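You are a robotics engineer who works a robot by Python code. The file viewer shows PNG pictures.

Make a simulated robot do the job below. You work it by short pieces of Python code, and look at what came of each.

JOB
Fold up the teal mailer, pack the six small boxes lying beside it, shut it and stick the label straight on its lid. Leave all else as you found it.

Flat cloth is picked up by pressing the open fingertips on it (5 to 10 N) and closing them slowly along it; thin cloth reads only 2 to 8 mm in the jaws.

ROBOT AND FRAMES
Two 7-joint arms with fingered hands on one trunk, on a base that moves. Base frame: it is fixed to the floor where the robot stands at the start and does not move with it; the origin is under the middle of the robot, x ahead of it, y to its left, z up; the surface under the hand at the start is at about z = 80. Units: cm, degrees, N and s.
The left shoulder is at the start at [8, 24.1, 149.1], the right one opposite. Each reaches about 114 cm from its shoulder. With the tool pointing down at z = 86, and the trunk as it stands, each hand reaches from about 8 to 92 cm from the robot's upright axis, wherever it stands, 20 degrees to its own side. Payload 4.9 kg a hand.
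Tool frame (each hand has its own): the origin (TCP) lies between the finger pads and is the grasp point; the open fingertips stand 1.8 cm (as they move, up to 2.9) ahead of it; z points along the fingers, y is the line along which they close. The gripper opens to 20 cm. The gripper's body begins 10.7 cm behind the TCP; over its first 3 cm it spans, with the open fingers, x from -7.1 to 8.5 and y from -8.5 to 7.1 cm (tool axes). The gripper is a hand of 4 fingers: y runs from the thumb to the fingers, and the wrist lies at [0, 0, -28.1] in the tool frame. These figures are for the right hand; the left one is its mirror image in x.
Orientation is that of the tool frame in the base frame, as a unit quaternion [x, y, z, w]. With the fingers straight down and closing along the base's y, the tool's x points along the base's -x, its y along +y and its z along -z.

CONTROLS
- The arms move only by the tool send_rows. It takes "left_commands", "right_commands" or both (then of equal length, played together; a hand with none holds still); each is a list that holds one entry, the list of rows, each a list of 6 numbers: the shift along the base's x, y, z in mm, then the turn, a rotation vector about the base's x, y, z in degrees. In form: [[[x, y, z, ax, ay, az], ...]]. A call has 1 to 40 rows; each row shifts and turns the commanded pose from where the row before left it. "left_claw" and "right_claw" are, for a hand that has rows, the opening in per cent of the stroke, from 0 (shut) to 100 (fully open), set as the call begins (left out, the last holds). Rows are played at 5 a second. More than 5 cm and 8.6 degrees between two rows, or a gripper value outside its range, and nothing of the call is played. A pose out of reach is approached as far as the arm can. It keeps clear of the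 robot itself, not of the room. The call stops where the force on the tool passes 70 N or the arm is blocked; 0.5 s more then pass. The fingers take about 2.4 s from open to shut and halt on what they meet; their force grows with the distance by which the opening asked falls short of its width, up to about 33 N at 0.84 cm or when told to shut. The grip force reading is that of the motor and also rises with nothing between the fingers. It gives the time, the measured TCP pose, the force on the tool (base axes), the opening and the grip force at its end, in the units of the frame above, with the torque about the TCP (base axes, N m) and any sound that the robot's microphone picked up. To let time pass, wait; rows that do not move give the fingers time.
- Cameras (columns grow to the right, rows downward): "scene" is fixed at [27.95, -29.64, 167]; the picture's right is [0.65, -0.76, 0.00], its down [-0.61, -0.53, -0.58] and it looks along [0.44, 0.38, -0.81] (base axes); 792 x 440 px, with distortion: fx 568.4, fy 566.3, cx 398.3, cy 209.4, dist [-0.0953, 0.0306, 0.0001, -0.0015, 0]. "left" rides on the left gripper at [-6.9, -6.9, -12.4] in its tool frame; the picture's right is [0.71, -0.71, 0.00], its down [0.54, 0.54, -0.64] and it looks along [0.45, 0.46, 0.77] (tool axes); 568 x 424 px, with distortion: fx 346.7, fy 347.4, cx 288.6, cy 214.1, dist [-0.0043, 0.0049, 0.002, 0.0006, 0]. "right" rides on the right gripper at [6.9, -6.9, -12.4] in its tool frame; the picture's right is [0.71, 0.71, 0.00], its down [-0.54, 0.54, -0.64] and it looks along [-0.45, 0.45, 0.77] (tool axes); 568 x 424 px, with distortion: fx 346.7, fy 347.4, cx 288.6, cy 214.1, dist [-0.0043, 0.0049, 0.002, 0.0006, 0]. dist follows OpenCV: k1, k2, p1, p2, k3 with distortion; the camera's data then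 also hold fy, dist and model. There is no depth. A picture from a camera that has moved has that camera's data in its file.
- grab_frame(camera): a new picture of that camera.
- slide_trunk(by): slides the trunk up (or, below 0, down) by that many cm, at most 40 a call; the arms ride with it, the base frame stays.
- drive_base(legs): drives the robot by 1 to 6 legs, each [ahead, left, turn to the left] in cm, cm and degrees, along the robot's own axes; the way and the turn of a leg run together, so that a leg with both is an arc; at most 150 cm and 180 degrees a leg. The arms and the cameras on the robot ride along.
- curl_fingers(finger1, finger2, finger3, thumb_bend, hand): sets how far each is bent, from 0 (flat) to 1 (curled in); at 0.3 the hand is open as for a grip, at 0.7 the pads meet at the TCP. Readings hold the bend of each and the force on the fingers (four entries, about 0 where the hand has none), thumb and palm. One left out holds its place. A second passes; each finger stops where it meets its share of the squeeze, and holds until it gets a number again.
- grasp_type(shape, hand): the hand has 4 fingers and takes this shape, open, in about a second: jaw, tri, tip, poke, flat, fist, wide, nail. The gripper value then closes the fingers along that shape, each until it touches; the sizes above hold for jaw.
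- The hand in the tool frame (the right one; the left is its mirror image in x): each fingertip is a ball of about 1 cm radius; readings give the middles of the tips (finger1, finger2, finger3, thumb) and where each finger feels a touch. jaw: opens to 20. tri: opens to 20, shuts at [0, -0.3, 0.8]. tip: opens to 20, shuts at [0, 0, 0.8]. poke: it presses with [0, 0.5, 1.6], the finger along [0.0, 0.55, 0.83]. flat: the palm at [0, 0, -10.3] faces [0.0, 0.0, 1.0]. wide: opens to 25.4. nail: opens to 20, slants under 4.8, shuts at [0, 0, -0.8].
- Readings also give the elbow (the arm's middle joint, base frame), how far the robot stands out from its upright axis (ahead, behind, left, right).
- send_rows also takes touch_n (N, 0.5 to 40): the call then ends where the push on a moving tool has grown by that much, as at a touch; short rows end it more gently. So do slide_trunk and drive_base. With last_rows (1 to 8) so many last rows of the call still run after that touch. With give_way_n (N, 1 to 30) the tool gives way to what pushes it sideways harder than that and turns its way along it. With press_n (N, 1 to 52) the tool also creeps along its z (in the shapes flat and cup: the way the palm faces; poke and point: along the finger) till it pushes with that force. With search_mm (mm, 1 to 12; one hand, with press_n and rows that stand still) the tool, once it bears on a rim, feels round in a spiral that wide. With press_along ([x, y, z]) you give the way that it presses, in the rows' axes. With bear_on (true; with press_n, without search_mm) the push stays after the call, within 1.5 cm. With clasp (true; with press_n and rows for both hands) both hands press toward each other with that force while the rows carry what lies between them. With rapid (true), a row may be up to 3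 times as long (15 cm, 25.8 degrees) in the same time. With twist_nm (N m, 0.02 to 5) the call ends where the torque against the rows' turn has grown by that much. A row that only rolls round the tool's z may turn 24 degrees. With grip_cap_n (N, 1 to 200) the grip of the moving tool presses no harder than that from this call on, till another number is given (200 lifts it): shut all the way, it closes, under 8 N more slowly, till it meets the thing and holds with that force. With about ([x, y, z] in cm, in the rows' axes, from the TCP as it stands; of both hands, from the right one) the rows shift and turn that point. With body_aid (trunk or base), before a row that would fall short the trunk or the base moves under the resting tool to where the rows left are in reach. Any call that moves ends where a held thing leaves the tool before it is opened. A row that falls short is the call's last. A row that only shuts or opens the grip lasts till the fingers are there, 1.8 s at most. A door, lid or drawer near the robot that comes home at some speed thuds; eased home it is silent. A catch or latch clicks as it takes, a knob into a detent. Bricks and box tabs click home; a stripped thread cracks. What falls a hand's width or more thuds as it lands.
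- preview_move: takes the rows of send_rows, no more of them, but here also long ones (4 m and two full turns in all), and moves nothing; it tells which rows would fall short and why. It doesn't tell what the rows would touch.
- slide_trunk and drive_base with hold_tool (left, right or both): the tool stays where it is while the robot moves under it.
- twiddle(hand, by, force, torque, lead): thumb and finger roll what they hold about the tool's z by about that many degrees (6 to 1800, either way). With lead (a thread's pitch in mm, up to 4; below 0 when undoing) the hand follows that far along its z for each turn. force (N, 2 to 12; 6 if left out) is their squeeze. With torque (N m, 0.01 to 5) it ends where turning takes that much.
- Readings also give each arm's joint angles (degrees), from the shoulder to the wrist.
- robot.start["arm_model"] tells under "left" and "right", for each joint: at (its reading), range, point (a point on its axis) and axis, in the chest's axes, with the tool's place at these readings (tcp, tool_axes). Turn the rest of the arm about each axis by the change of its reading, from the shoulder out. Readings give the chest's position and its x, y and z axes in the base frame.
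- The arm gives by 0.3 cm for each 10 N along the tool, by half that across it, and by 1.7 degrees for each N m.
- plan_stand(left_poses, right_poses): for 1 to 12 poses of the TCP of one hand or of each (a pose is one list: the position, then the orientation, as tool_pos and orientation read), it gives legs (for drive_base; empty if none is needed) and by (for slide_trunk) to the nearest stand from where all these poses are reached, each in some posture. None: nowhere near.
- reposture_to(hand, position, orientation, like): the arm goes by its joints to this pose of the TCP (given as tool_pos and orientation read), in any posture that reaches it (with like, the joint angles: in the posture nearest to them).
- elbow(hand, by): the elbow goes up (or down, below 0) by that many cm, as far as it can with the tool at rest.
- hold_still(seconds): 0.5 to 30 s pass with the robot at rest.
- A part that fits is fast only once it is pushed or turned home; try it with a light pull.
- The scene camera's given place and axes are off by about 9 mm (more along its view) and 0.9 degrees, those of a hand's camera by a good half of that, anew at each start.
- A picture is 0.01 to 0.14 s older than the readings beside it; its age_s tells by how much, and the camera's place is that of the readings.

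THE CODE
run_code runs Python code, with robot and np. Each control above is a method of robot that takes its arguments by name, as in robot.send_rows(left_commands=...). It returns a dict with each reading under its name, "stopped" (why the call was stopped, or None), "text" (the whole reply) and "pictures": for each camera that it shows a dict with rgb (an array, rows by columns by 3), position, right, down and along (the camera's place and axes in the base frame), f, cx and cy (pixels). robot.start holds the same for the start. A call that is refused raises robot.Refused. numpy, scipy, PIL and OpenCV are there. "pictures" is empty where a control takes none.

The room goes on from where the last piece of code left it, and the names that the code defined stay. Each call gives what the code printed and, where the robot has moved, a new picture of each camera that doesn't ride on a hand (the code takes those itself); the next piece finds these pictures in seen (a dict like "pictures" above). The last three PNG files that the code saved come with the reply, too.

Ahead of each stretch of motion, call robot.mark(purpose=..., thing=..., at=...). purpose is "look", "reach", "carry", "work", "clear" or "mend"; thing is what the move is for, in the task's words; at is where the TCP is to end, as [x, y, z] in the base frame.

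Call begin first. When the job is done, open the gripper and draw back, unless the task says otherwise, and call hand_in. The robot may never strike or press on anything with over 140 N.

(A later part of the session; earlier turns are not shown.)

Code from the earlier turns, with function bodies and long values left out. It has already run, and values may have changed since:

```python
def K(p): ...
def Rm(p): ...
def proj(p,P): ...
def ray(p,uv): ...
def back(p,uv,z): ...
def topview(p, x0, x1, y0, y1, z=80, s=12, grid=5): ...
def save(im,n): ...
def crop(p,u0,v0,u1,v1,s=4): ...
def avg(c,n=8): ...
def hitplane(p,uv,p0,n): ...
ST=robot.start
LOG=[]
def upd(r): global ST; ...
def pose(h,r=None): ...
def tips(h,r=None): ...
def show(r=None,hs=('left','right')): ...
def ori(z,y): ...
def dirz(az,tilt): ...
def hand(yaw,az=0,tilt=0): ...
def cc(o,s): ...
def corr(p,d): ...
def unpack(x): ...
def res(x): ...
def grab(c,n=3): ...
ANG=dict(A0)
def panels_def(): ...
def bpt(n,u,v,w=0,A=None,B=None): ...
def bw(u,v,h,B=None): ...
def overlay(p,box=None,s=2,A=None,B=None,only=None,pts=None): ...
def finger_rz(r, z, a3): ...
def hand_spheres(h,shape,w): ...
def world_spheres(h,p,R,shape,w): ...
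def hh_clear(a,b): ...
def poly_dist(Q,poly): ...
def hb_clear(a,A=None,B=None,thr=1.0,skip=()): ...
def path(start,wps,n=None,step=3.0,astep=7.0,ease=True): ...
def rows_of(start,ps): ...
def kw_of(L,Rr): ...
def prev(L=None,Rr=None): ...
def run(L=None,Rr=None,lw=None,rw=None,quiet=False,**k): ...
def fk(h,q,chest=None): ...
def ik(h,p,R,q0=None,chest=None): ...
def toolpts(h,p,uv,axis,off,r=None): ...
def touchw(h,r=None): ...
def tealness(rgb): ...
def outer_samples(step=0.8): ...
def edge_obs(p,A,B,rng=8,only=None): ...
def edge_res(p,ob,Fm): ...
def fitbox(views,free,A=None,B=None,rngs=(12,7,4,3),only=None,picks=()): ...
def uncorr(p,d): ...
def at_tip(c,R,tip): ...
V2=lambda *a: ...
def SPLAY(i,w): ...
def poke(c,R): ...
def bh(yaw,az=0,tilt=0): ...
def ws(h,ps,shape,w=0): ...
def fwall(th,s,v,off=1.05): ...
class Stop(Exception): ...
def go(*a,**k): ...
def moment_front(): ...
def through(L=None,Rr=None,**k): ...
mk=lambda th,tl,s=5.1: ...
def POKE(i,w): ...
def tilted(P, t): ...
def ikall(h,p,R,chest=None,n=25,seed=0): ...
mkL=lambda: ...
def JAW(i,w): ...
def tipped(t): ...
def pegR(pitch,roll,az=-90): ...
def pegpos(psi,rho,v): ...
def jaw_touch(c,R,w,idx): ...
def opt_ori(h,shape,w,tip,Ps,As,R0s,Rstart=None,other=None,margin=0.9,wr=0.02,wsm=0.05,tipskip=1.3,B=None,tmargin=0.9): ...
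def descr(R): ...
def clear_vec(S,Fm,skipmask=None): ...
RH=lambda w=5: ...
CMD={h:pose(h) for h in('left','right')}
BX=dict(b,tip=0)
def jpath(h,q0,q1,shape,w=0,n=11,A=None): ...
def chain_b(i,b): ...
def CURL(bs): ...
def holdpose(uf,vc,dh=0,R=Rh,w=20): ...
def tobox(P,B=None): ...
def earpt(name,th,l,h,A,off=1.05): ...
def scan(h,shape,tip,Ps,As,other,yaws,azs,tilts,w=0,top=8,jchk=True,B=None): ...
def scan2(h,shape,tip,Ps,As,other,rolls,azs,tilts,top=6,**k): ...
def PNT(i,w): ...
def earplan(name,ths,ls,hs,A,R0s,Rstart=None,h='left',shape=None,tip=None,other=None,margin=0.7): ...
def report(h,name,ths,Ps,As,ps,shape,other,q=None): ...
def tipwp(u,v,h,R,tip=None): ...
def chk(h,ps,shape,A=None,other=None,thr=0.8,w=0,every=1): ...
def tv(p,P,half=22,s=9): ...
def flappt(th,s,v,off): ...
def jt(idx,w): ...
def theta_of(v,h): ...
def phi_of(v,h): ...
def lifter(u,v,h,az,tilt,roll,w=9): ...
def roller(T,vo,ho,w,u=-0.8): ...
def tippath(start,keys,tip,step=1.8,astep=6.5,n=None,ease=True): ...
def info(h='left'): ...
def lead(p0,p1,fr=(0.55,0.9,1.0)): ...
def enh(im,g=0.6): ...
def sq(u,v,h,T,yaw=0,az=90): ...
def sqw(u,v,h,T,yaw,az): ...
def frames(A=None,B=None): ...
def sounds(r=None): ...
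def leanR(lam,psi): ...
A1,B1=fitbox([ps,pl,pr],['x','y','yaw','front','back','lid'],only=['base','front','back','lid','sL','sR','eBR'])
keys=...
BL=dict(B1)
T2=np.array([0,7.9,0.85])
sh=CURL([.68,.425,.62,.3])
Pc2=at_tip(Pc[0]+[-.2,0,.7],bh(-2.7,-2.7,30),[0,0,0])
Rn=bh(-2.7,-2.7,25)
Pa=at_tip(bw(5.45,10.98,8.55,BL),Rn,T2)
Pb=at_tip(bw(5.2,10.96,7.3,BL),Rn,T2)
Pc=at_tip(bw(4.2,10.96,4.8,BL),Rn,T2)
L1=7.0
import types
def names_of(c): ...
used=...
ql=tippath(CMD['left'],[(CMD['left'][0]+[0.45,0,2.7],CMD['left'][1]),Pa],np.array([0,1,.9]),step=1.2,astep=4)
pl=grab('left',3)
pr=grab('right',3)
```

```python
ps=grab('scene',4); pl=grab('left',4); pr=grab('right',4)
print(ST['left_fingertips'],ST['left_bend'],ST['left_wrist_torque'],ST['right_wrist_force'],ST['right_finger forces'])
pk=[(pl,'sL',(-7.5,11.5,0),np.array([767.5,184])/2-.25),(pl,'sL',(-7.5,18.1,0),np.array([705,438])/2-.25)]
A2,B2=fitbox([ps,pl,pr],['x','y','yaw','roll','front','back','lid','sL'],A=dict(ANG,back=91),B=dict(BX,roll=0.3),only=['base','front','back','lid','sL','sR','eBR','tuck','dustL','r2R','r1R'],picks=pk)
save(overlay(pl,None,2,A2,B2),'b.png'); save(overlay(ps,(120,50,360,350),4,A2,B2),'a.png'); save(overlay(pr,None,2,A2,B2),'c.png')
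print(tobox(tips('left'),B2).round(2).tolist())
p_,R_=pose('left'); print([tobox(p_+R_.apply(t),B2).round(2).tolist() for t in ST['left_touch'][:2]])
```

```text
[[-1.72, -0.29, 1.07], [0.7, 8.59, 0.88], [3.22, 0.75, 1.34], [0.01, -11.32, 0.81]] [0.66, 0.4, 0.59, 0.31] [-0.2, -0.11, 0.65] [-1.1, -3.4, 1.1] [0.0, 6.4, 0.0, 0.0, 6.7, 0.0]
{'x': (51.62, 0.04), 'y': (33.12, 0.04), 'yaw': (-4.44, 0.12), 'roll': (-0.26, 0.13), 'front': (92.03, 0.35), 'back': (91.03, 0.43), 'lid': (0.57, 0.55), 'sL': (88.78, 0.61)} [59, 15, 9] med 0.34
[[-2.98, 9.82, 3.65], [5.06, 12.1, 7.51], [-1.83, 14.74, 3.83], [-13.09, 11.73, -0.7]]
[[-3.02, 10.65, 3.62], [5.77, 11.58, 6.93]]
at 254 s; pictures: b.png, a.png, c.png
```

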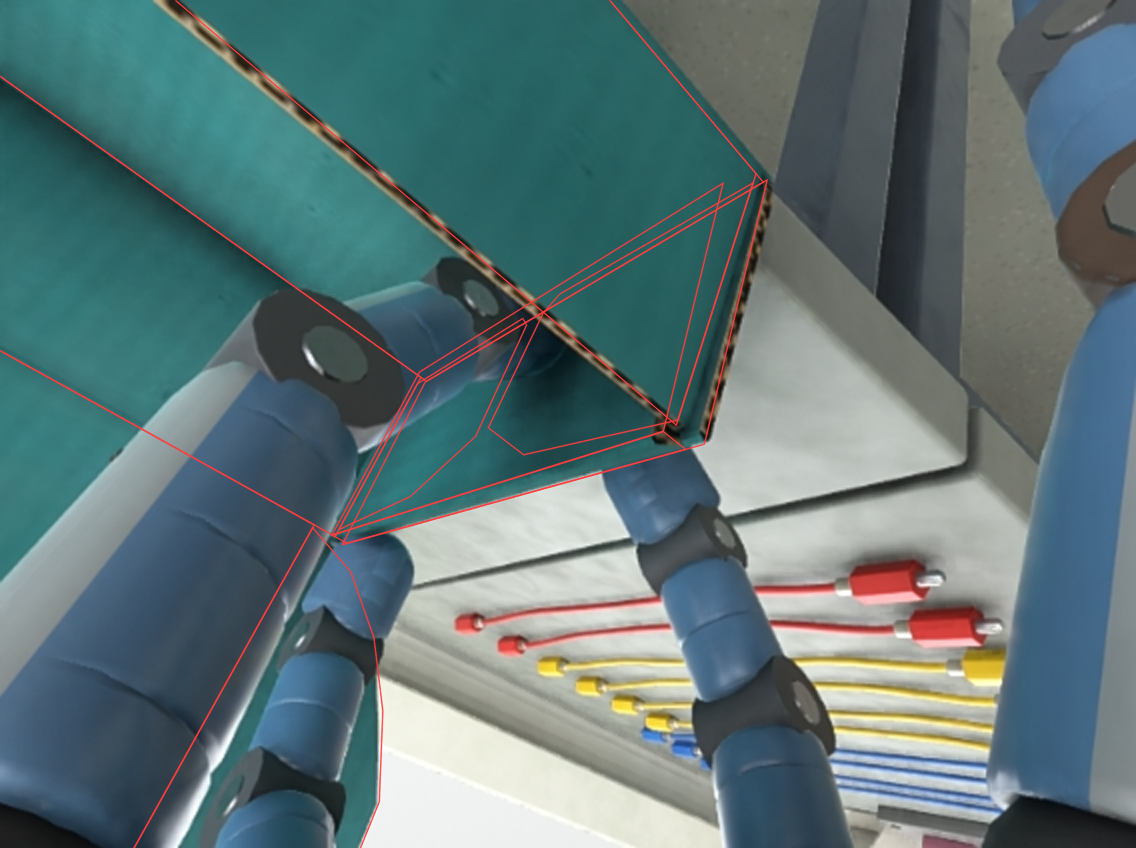

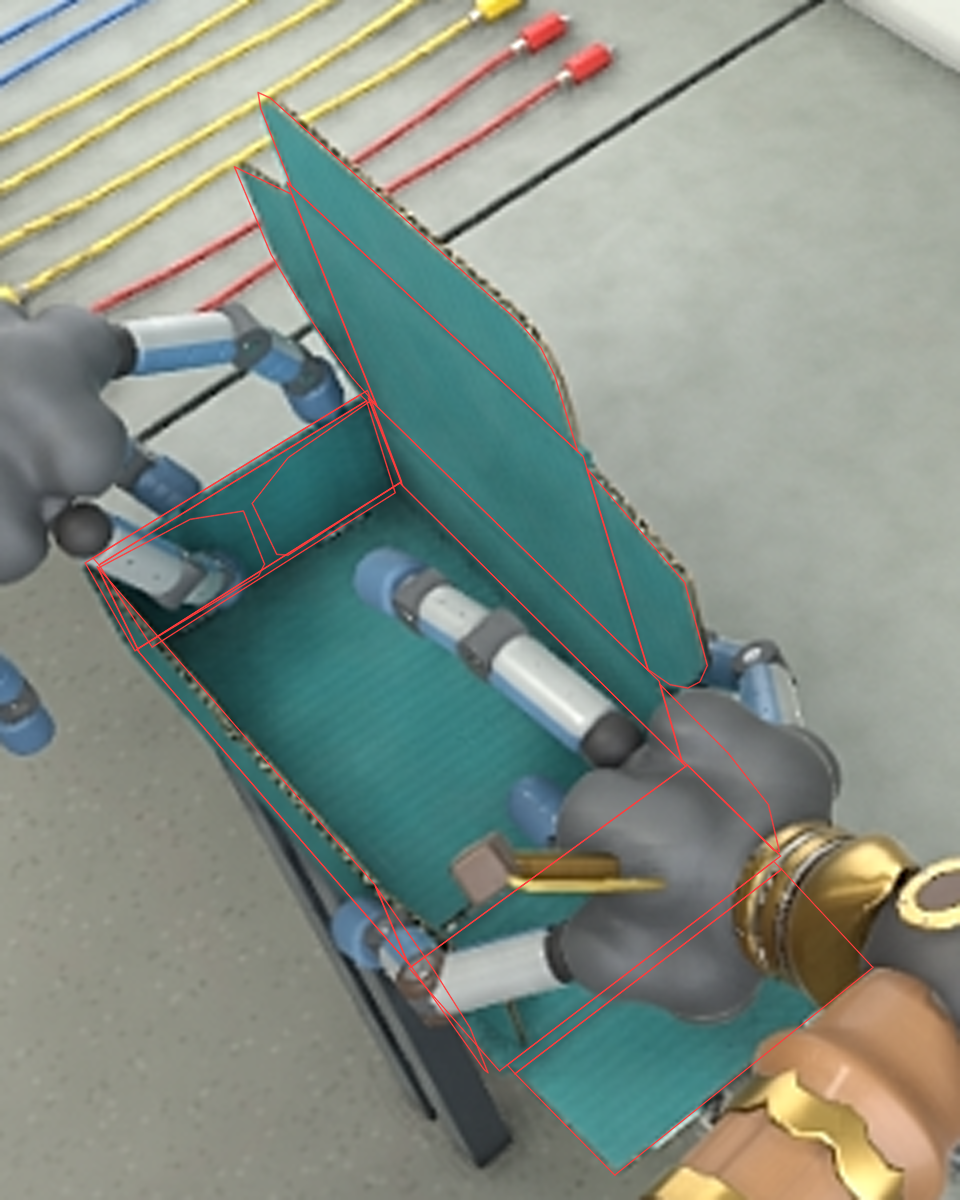

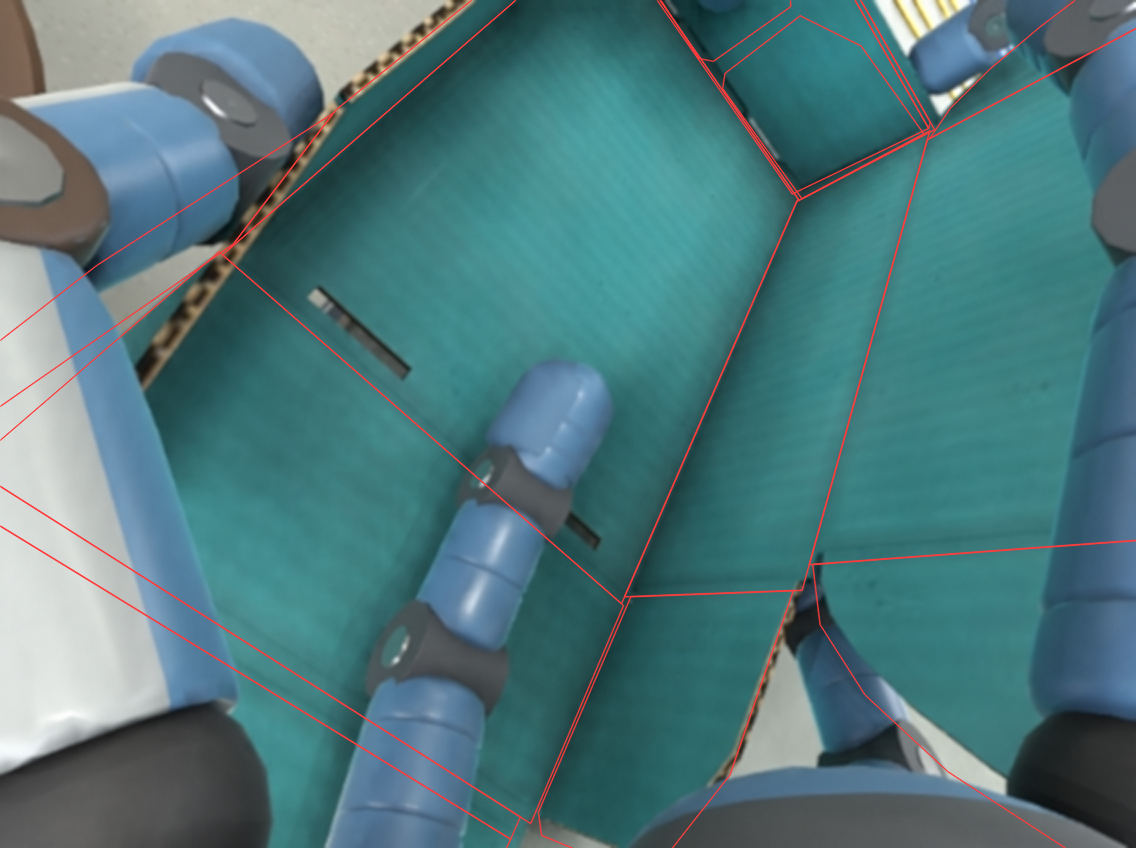

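```python
BX.update(B2); BX['roll']=0
T1=np.array([-1.6,0,1.0])
c1=CMD['left'][0]+CMD['left'][1].apply(T1)
Pu=at_tip(c1+[0,0,-0.1],bh(-2.2,-2.2,38),T1)
print(tobox(Pu[0]+Pu[1].apply(T2)).round(2), hb_clear(ws('left',Pu,CURL([.67,.425,.59,.3])),thr=.7))
through(tippath(CMD['left'],[Pu],T1,n=4))
info(); print(ST['left_fingertips'],ST['left_touch'])
pl=grab('left',3); pr=grab('right',3); ps=grab('scene',3)
A2,B2=fitbox([ps,pl,pr],['x','y','yaw','roll','front','back','lid','sL'],A=A2,B=dict(BX,roll=0.1),only=['base','front','back','lid','sL','sR','eBR','tuck','dustL','r2R','r1R'])
print(tobox(tips('left'),B2).round(2).tolist())
save(overlay(pl,None,2,A2,B2,only=['front','sL']),'b.png'); save(enh(crop(pr,310,0,500,110,6),0.8),'c.png')
```

```text
[ 3.57 11.2   8.71] {'front:f1.0': 0.52, 'front:f1.1': 0.62, 'eFL:f1.2': 0.43, 'sL:f1.2': 0.68, 'r2L:f1.2': 0.13}
t 255.9 stopped: None
left pos [49.27 44.76 84.61] z [ 0.61 -0.07 -0.79] y [ 0.78 -0.09  0.61] F [-0.8, -2.2, 1.6] w 9.23 fingers ff [2.0, 0.0, 0.0, 0.0, 0.0, 0.1]
   q [55.8, 58.6, -139.9, 119.2, -5.0, -70.5, 94.9] elb [27.76, 84.73, 123.28] tips [[49.16, 43.27, 83.49], [56.44, 43.6, 89.15], [51.05, 47.73, 84.1], [40.89, 45.74, 77.02]]
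  + left_touch [[-0.69, -0.79, 1.06], None, None, None]
  + right_touch [None, [-0.2, 7.11, 0.84], None, [-0.02, -7.86, 0.64]]
  + left joints allow a turn about the tool's z of [290.0, -120.0]
255.9 stop None w 9.23 F [-0.8, -2.2, 1.6] ff [2.0, 0.0, 0.0, 0.0, 0.0, 0.1] tips [[-3.25, 9.93, 3.44], [3.98, 10.82, 9.1], [-1.71, 14.52, 4.05], [-11.68, 11.75, -3.03]] | other [0.2, 1.3, 0.0] [0.0, 6.0, 0.0, 0.0, 5.8, 0.0]
[[-1.49, -0.64, 0.92], [-0.33, 8.51, 0.87], [3.15, 0.81, 1.28], [0.01, -11.32, 0.81]] [[-0.69, -0.79, 1.06], None, None, None]
{'x': (51.47, 0.06), 'y': (33.37, 0.05), 'yaw': (-3.76, 0.13), 'roll': (-0.45, 0.16), 'front': (91.34, 1.1), 'back': (91.95, 0.52), 'lid': (-0.54, 0.59), 'sL': (86.16, 1.78)} [58, 18, 10] med 0.4
[[-2.95, 9.73, 3.44], [4.29, 10.53, 9.1], [-1.36, 14.3, 4.05], [-11.37, 11.65, -3.03]]
at 256 s; pictures: scene, b.png, c.png
```

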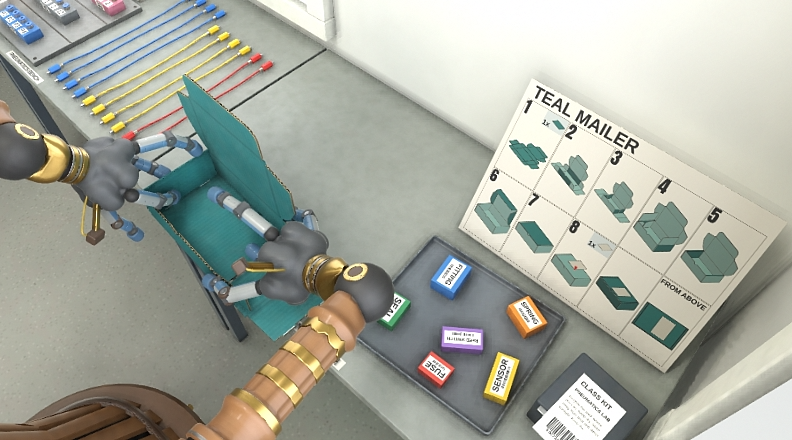

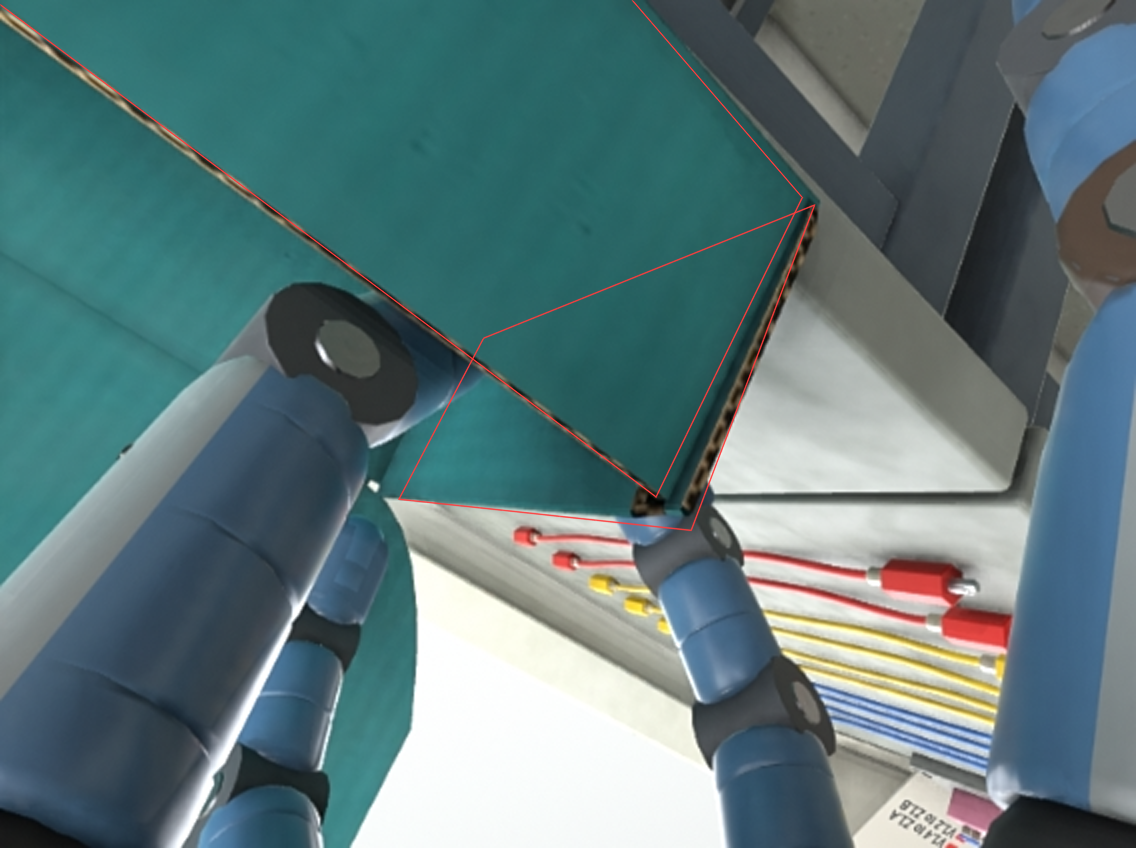

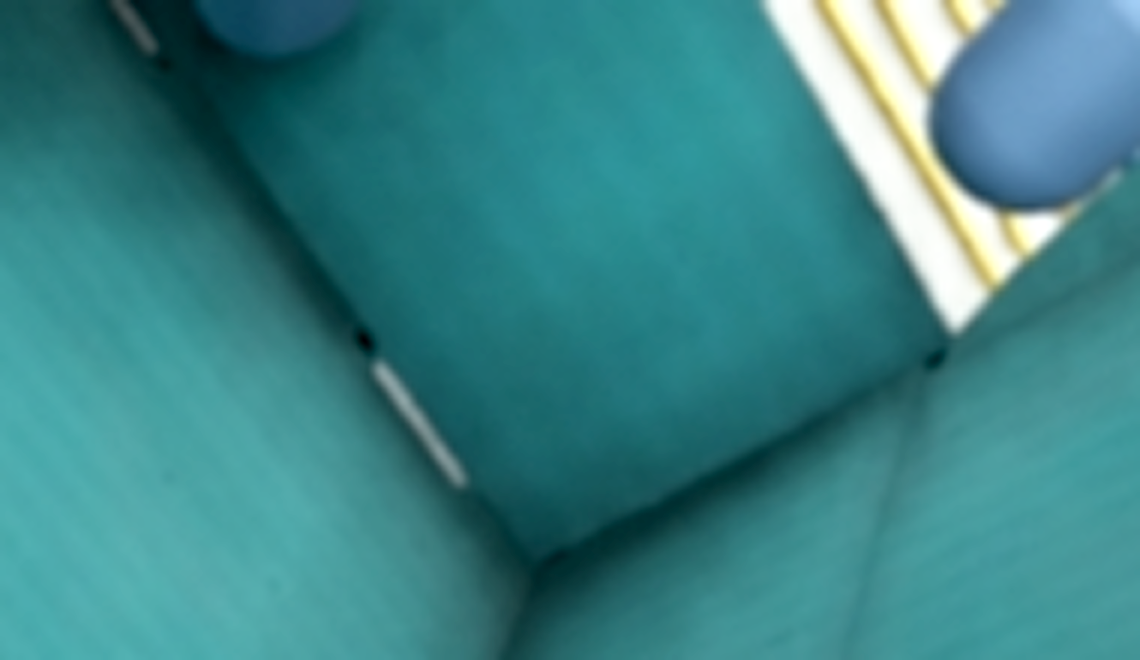

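```python
BX.update(B2); BX['roll']=0
pl=grab('left',6)
save(enh(crop(pl,160,215,370,285,7),0.7),'a.png')
nu=bw(1,0,0)-bw(0,0,0)
for nm,uv,u_ in [('rim inner front',(633,513),-7.1),('outer top front',(685,512),-7.5),('outer bottom front',(813,207),-7.5),('rim inner back',(386,497),7.1)]:
    print(nm,tobox(hitplane(pl,np.array(uv)/2-.25,bw(u_,0,0),nu)).round(2))
print(proj(pl,tips('left')).round(1))
```

```text
rim inner front [[-7.1  11.05  7.06]]
outer top front [[-7.5  11.65  6.69]]
outer bottom front [[-7.5  11.5   0.35]]
rim inner back [[ 7.1  11.38  7.08]]
[[272.7 162.4]
 [175.6 273.3]
 [318.3 230.6]
 [547.5 -14.1]]
at 256 s; pictures: a.png
```

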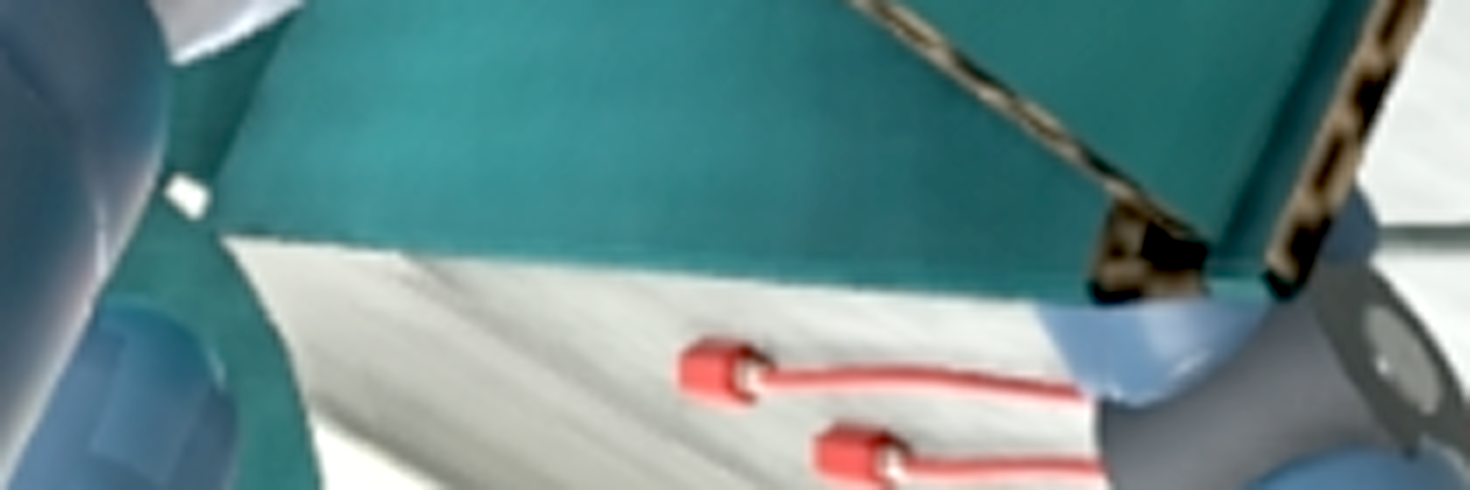

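```python
upd(robot.curl_fingers(finger2=0.445,hand='left')); info(); print(ST['left_fingertips'],ST['left_bend'])
T2=np.array(ST['left_fingertips'][1],float)
Rn=bh(-1.8,-1.8,26)
Pa=at_tip(bw(4.9,10.9,8.5),bh(-1.8,-1.8,31),T2); Pb=at_tip(bw(5.1,10.92,7.9),bh(-1.8,-1.8,28),T2); Pc=at_tip(bw(4.5,10.92,6.2),Rn,T2)
for P in (Pa,Pb,Pc): print([tobox(P[0]+P[1].apply(t)).round(2).tolist() for t in ST['left_fingertips']])
through(tippath(CMD['left'],[Pa,Pb,Pc],T2,n=7))
info(); print(ST['left_fingertips'],ST['left_touch']); sounds()
pl=grab('left',3); pr=grab('right',3)
save(enh(crop(pl,0,0,568,424,2),0.8),'b.png'); save(enh(crop(pr,310,0,500,110,6),0.8),'c.png')
```

```text
256.7 stop None w 9.17 F [0.3, -2.1, 1.1] ff [2.2, 0.1, 0.1, 0.0, 0.1, 0.0] tips [[-3.05, 9.74, 3.31], [3.64, 10.87, 8.64], [-1.34, 14.3, 4.06], [-11.34, 11.66, -3.03]] | other [0.2, 0.6, -0.2] [0.1, 6.1, 0.0, 0.0, 5.8, 0.0]
[[-1.49, -0.82, 0.96], [-0.02, 7.68, 0.83], [3.15, 0.81, 1.28], [0.01, -11.32, 0.81]] [0.67, 0.44, 0.6, 0.31]
[[-2.36, 9.66, 4.01], [4.9, 10.9, 8.5], [-0.65, 14.25, 4.58], [-11.39, 11.44, -1.27]]
[[-2.39, 9.68, 3.79], [5.1, 10.92, 7.9], [-0.65, 14.27, 4.28], [-11.68, 11.48, -1.0]]
[[-3.13, 9.69, 2.36], [4.5, 10.92, 6.2], [-1.37, 14.28, 2.78], [-12.58, 11.49, -2.11]]
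t 258.4 stopped: None
left pos [49.55 44.81 84.36] z [ 0.48 -0.04 -0.87] y [ 0.87 -0.08  0.48] F [-2.8, 0.3, 19.9] w 8.76 fingers ff [1.5, 18.8, 0.0, 0.1, 0.0, 0.0]
   q [52.9, 60.3, -134.3, 118.2, 10.0, -70.2, 90.6] elb [30.06, 83.89, 124.48] tips [[48.84, 43.41, 82.85], [57.22, 44.1, 87.82], [51.16, 47.83, 83.64], [40.08, 45.69, 78.16]]
  + left_touch [[-0.72, -1.37, 1.17], [0.22, 8.61, 1.82], None, None]
  + right_touch [None, [-0.25, 7.13, 0.87], None, [-0.02, -7.9, 0.6]]
  + left joints allow a turn about the tool's z of [290.0, -140.0]
258.4 stop None w 8.76 F [-2.8, 0.3, 19.9] ff [1.5, 18.8, 0.0, 0.1, 0.0, 0.0] tips [[-3.28, 9.85, 2.8], [5.03, 11.08, 7.77], [-1.26, 14.41, 3.59], [-12.17, 11.55, -1.89]] | other [0.6, 1.0, 1.1] [0.1, 6.5, 0.0, 0.1, 6.0, 0.0]
[[-1.46, -1.24, 1.04], [-0.01, 8.41, 0.71], [3.15, 0.81, 1.28], [0.01, -11.32, 0.81]] [[-0.72, -1.37, 1.17], [0.22, 8.61, 1.82], None, None]
at 258 s; pictures: scene, b.png, c.png
```

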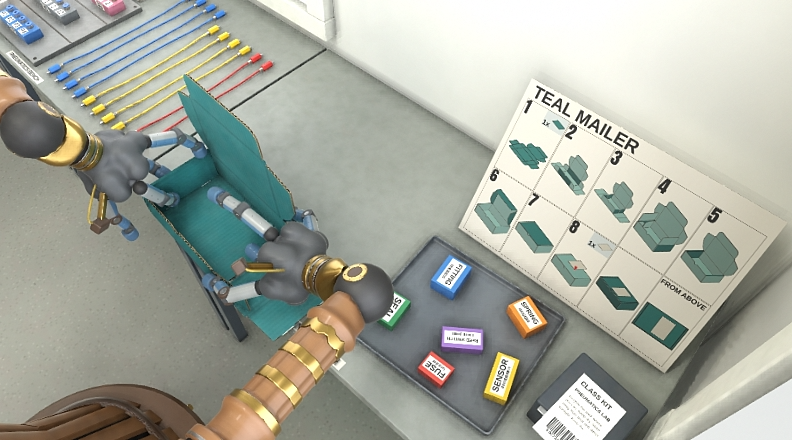

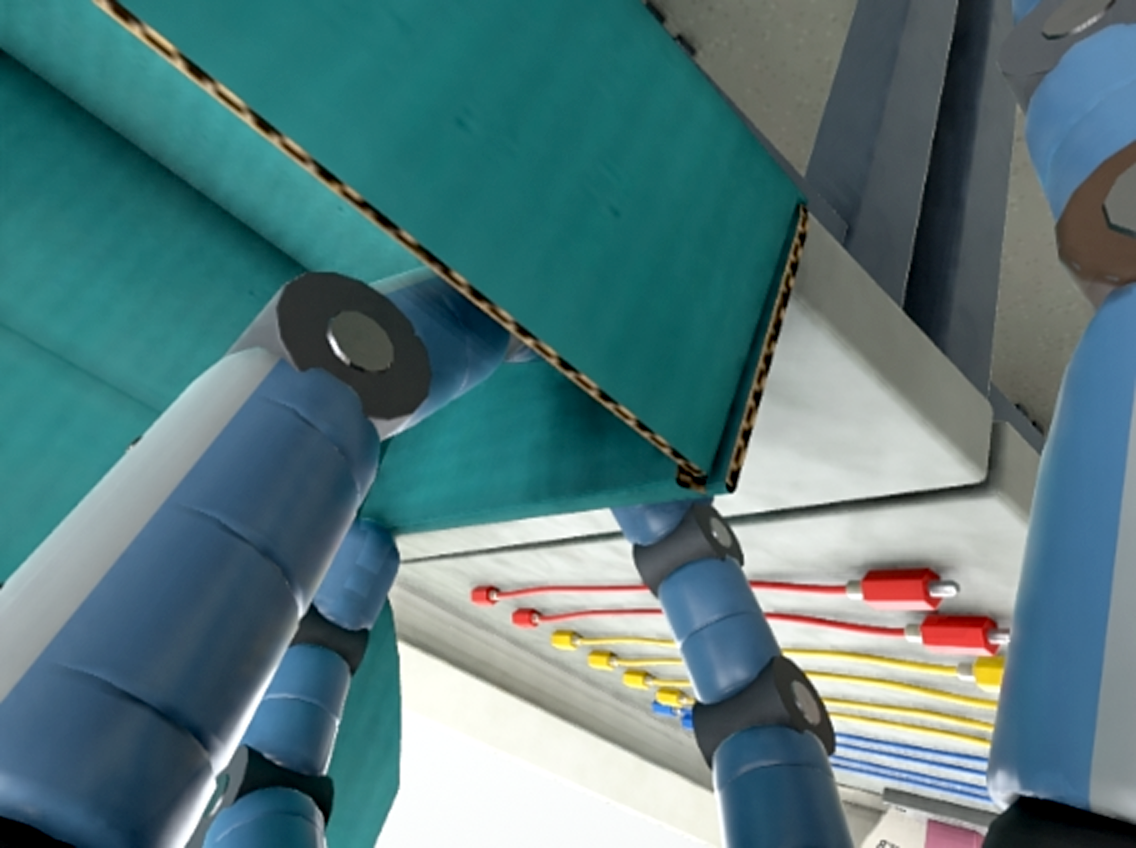

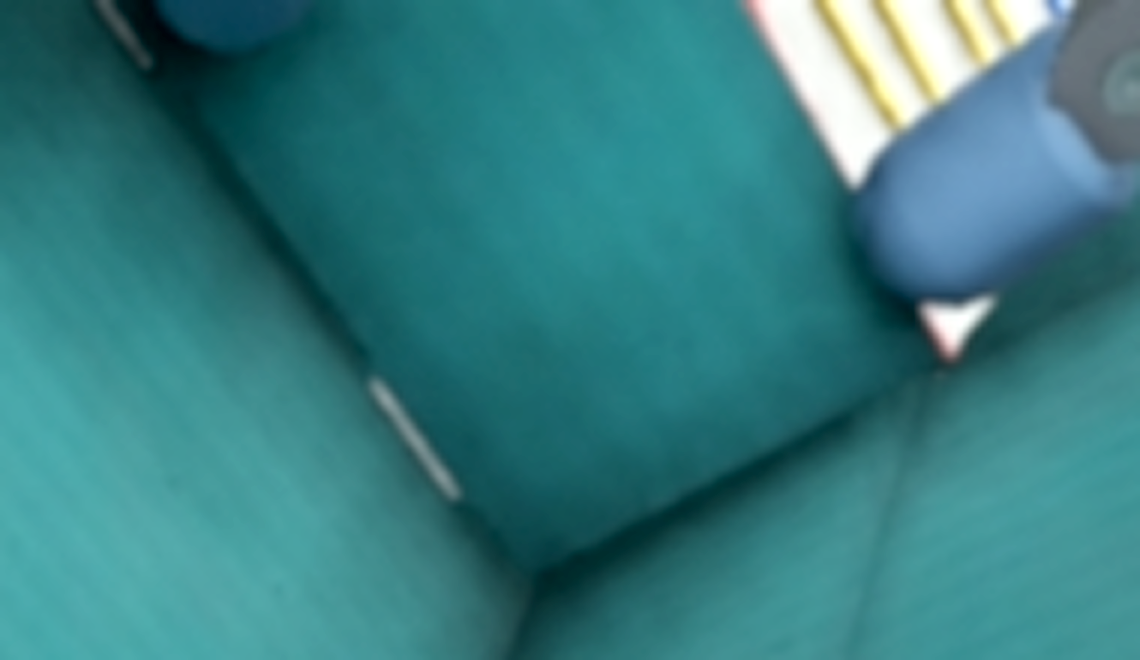

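```python
upd(robot.curl_fingers(finger1=0.75,finger3=0.70,hand='left')); info(); print(ST['left_fingertips'],ST['left_bend']); sounds()
print([k for k in ST if k not in robot.start])
pl=grab('left',3); pr=grab('right',3)
save(enh(crop(pl,0,0,568,424,2),0.8),'b.png'); save(enh(crop(pr,310,0,500,110,6),0.8),'c.png')
```

```text
259.3 stop None w 9.45 F [-5.0, -2.5, 17.7] ff [8.4, 19.0, 3.5, 0.0, 0.0, 0.0] tips [[-2.7, 9.79, 3.15], [5.07, 10.94, 7.54], [-2.2, 12.74, 3.18], [-12.28, 11.28, -2.08]] | other [-0.3, 1.9, 1.9] [0.0, 6.5, 0.0, 0.1, 6.0, 0.1]
[[-1.24, -0.38, 0.9], [0.11, 8.52, 0.82], [1.72, 0.01, 1.08], [0.01, -11.32, 0.81]] [0.69, 0.4, 0.66, 0.31]
['left_mean force', 'left_touch', 'right_mean force', 'right_touch']
at 259 s; pictures: scene, b.png, c.png
```

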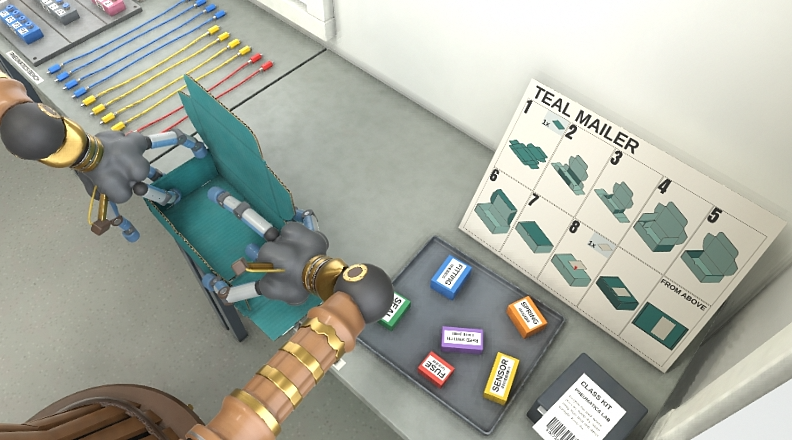

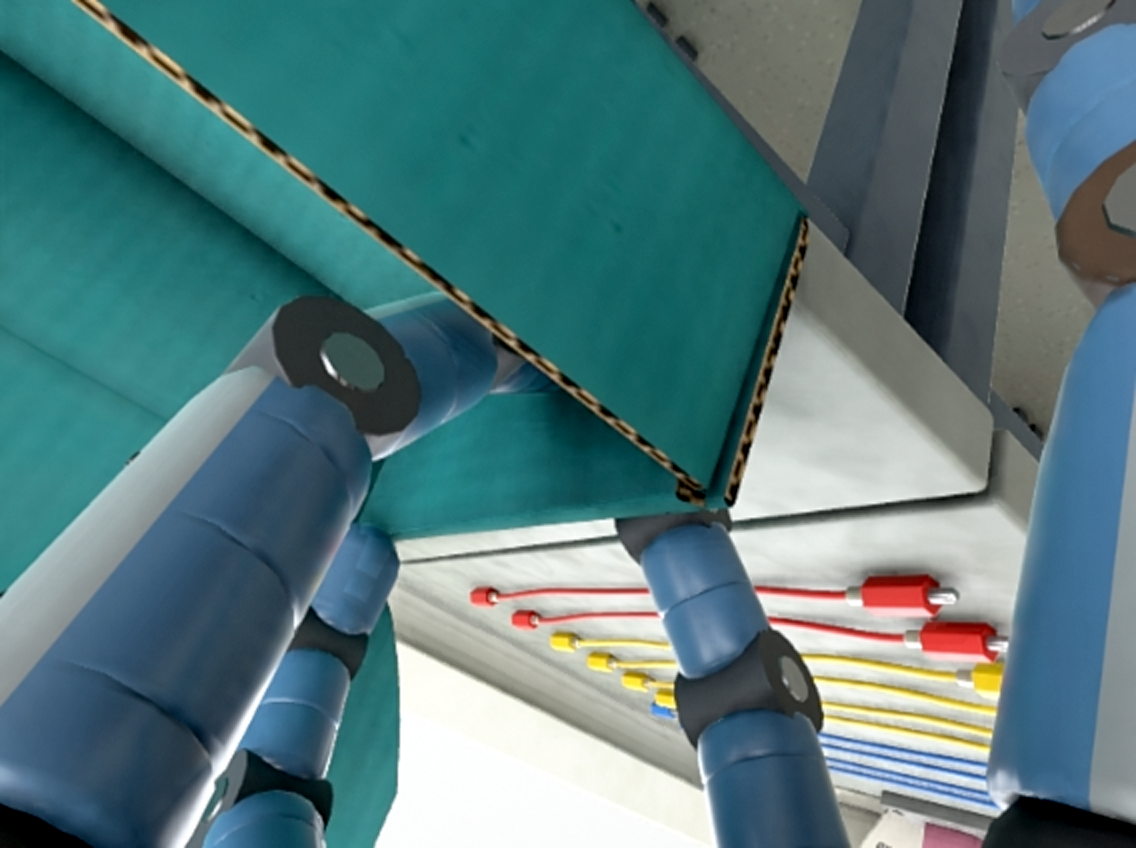

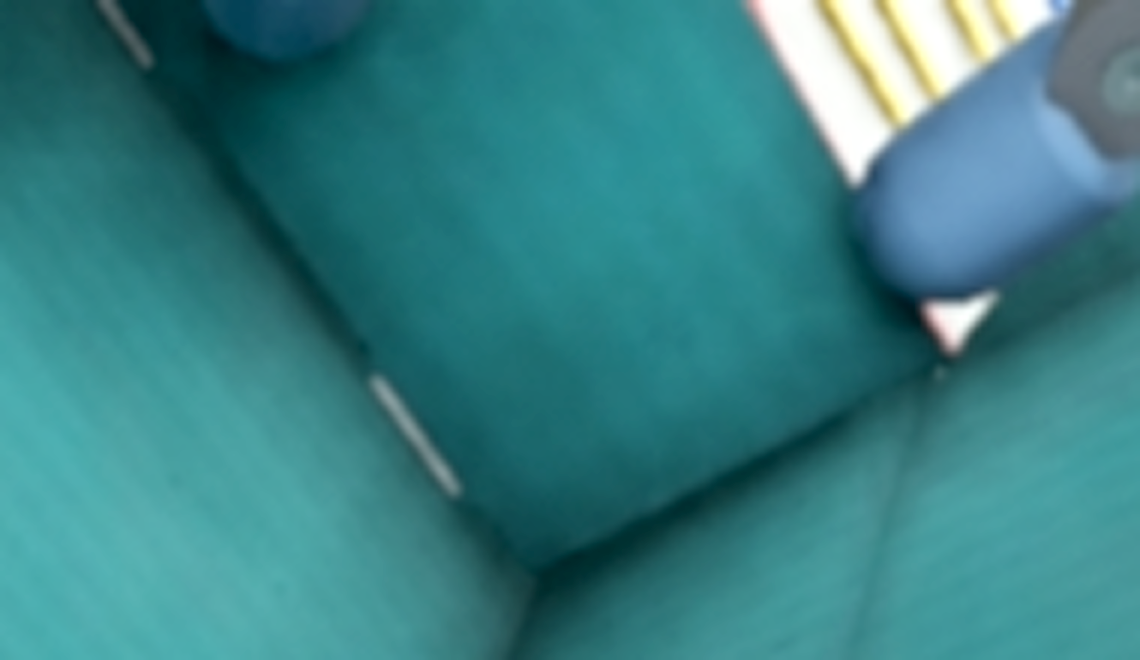

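```python
upd(robot.curl_fingers(finger1=0.86,finger3=0.80,hand='left')); info(); print(ST['left_fingertips'],ST['left_bend']); sounds()
print([(k,ST[k]) for k in ST if k not in robot.start])
pl=grab('left',3); pr=grab('right',3)
save(enh(crop(pl,0,0,568,424,2),0.8),'b.png'); save(enh(crop(pr,310,0,500,110,6),0.8),'c.png')
```

```text
260.2 stop None w 9.45 F [-5.4, -1.6, 17.8] ff [10.6, 19.4, 7.2, 0.0, 0.0, 0.1] tips [[-2.67, 9.91, 3.32], [5.05, 10.91, 7.78], [-2.17, 12.63, 3.39], [-12.24, 11.4, -1.92]] | other [-0.2, 2.8, 1.5] [0.1, 6.7, 0.1, 0.0, 6.0, 0.0]
[[-1.24, -0.38, 0.9], [-0.05, 8.51, 0.74], [1.49, 0.03, 1.05], [0.01, -11.32, 0.81]] [0.69, 0.4, 0.67, 0.31]
[('left_mean force', [-4.56, -2.41, 16.66]), ('left_touch', [[-0.55, -0.45, 0.99], [0.3, 8.66, 1.83], [0.77, 0.0, 1.12], None]), ('right_mean force', [0.36, 2.43, 1.47]), ('right_touch', [None, [-0.21, 7.1, 0.92], None, [0.02, -7.93, 0.64]])]
at 260 s; pictures: scene, b.png, c.png
```

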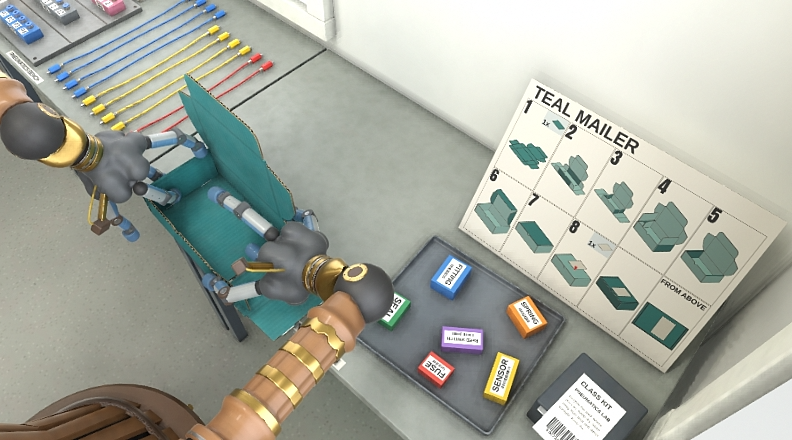

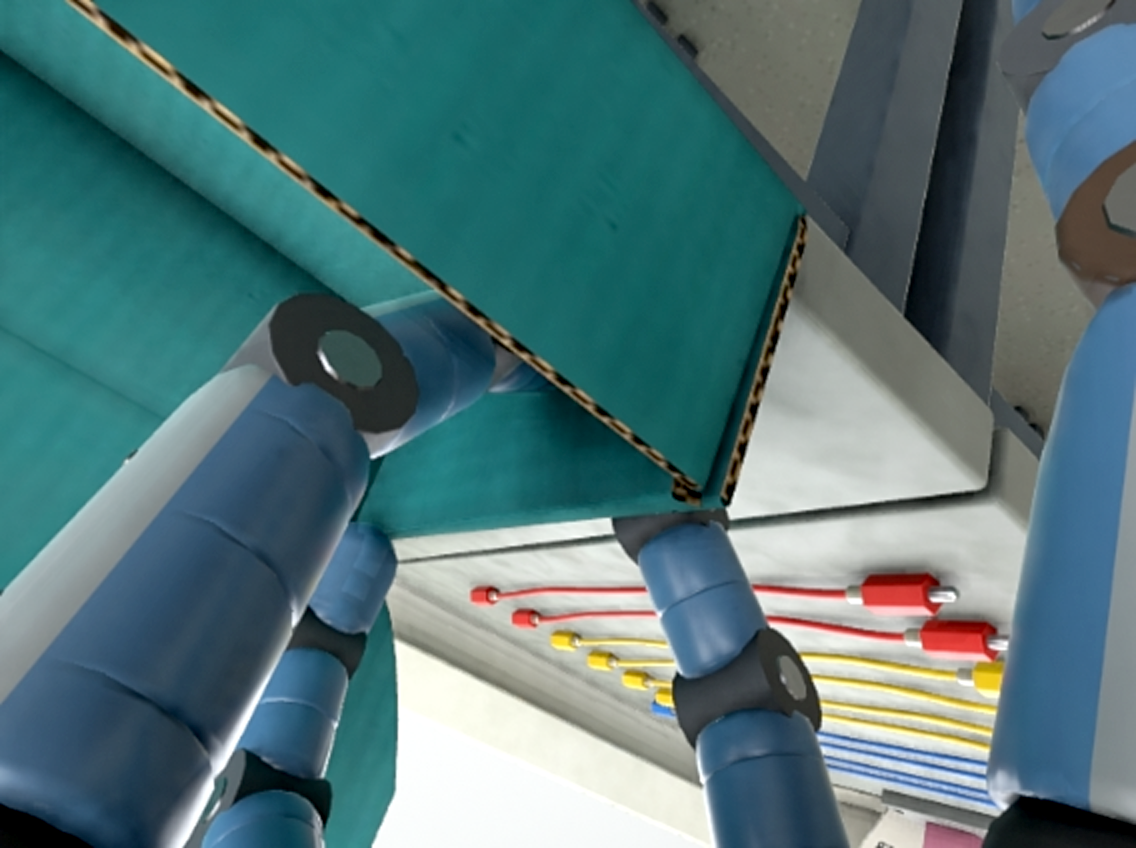

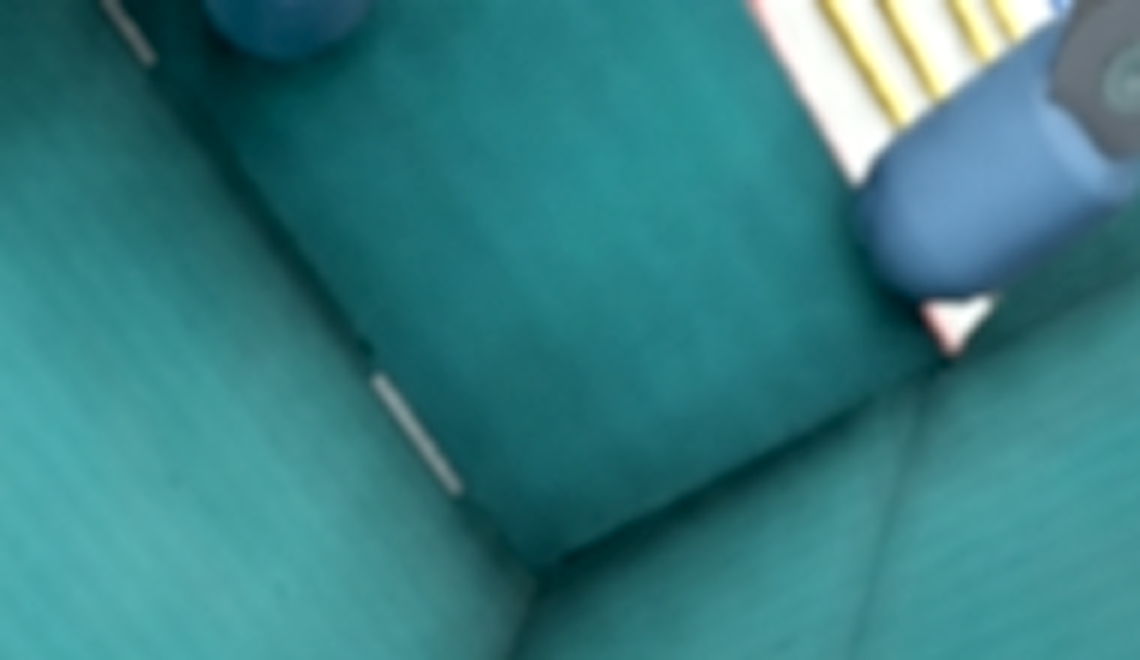

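```python
TP=np.array([0.1,0,1.0]); cP=CMD['left'][0]+CMD['left'][1].apply(TP)
Pe=at_tip(cP+[0,0.15,0.25],bh(-1.8,-1.8,31.5),TP)
through(lead(CMD['left'],Pe,(.5,1,1,1,1)))
info(); print(ST['left_fingertips'],ST['left_bend']); sounds()
pl=grab('left',3); pr=grab('right',3)
save(enh(crop(pl,0,0,568,424,2),0.8),'b.png'); save(enh(crop(pr,310,0,500,110,6),0.8),'c.png')
```

```text
t 261.3 stopped: None
left pos [49.49 44.81 84.14] z [ 0.53 -0.05 -0.85] y [ 0.84 -0.08  0.53] F [1.2, -5.9, 7.2] w 9.58 fingers ff [11.1, 5.2, 6.9, 0.0, 0.0, 0.1]
   q [54.3, 59.3, -136.5, 118.4, 4.3, -70.2, 92.1] elb [28.99, 84.38, 123.42] tips [[49.5, 43.82, 83.4], [56.76, 43.92, 87.82], [50.16, 46.07, 83.35], [40.39, 45.73, 77.42]]
  + left_mean force [0.23, -5.23, 6.4]
  + left_touch [[-0.31, -0.29, 0.68], [0.14, 8.21, 1.77], [0.59, 0.08, 0.97], None]
  + right_mean force [-0.28, 2.71, 1.26]
  + right_touch [None, [-0.17, 7.08, 0.96], None, [0.02, -7.89, 0.59]]
  + left joints allow a turn about the tool's z of [290.0, -130.0]
261.3 stop None w 9.58 F [1.2, -5.9, 7.2] ff [11.1, 5.2, 6.9, 0.0, 0.0, 0.1] tips [[-2.65, 10.29, 3.35], [4.59, 10.87, 7.77], [-2.13, 12.59, 3.3], [-11.86, 11.61, -2.63]] | other [0.4, 3.0, 0.5] [0.0, 6.2, 0.1, 0.0, 6.1, 0.0]
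[[-0.99, -0.3, 0.68], [-0.17, 8.16, 0.79], [1.32, 0.04, 0.96], [0.01, -11.32, 0.81]] [0.7, 0.41, 0.68, 0.31]
at 261 s; pictures: scene, b.png, c.png
```

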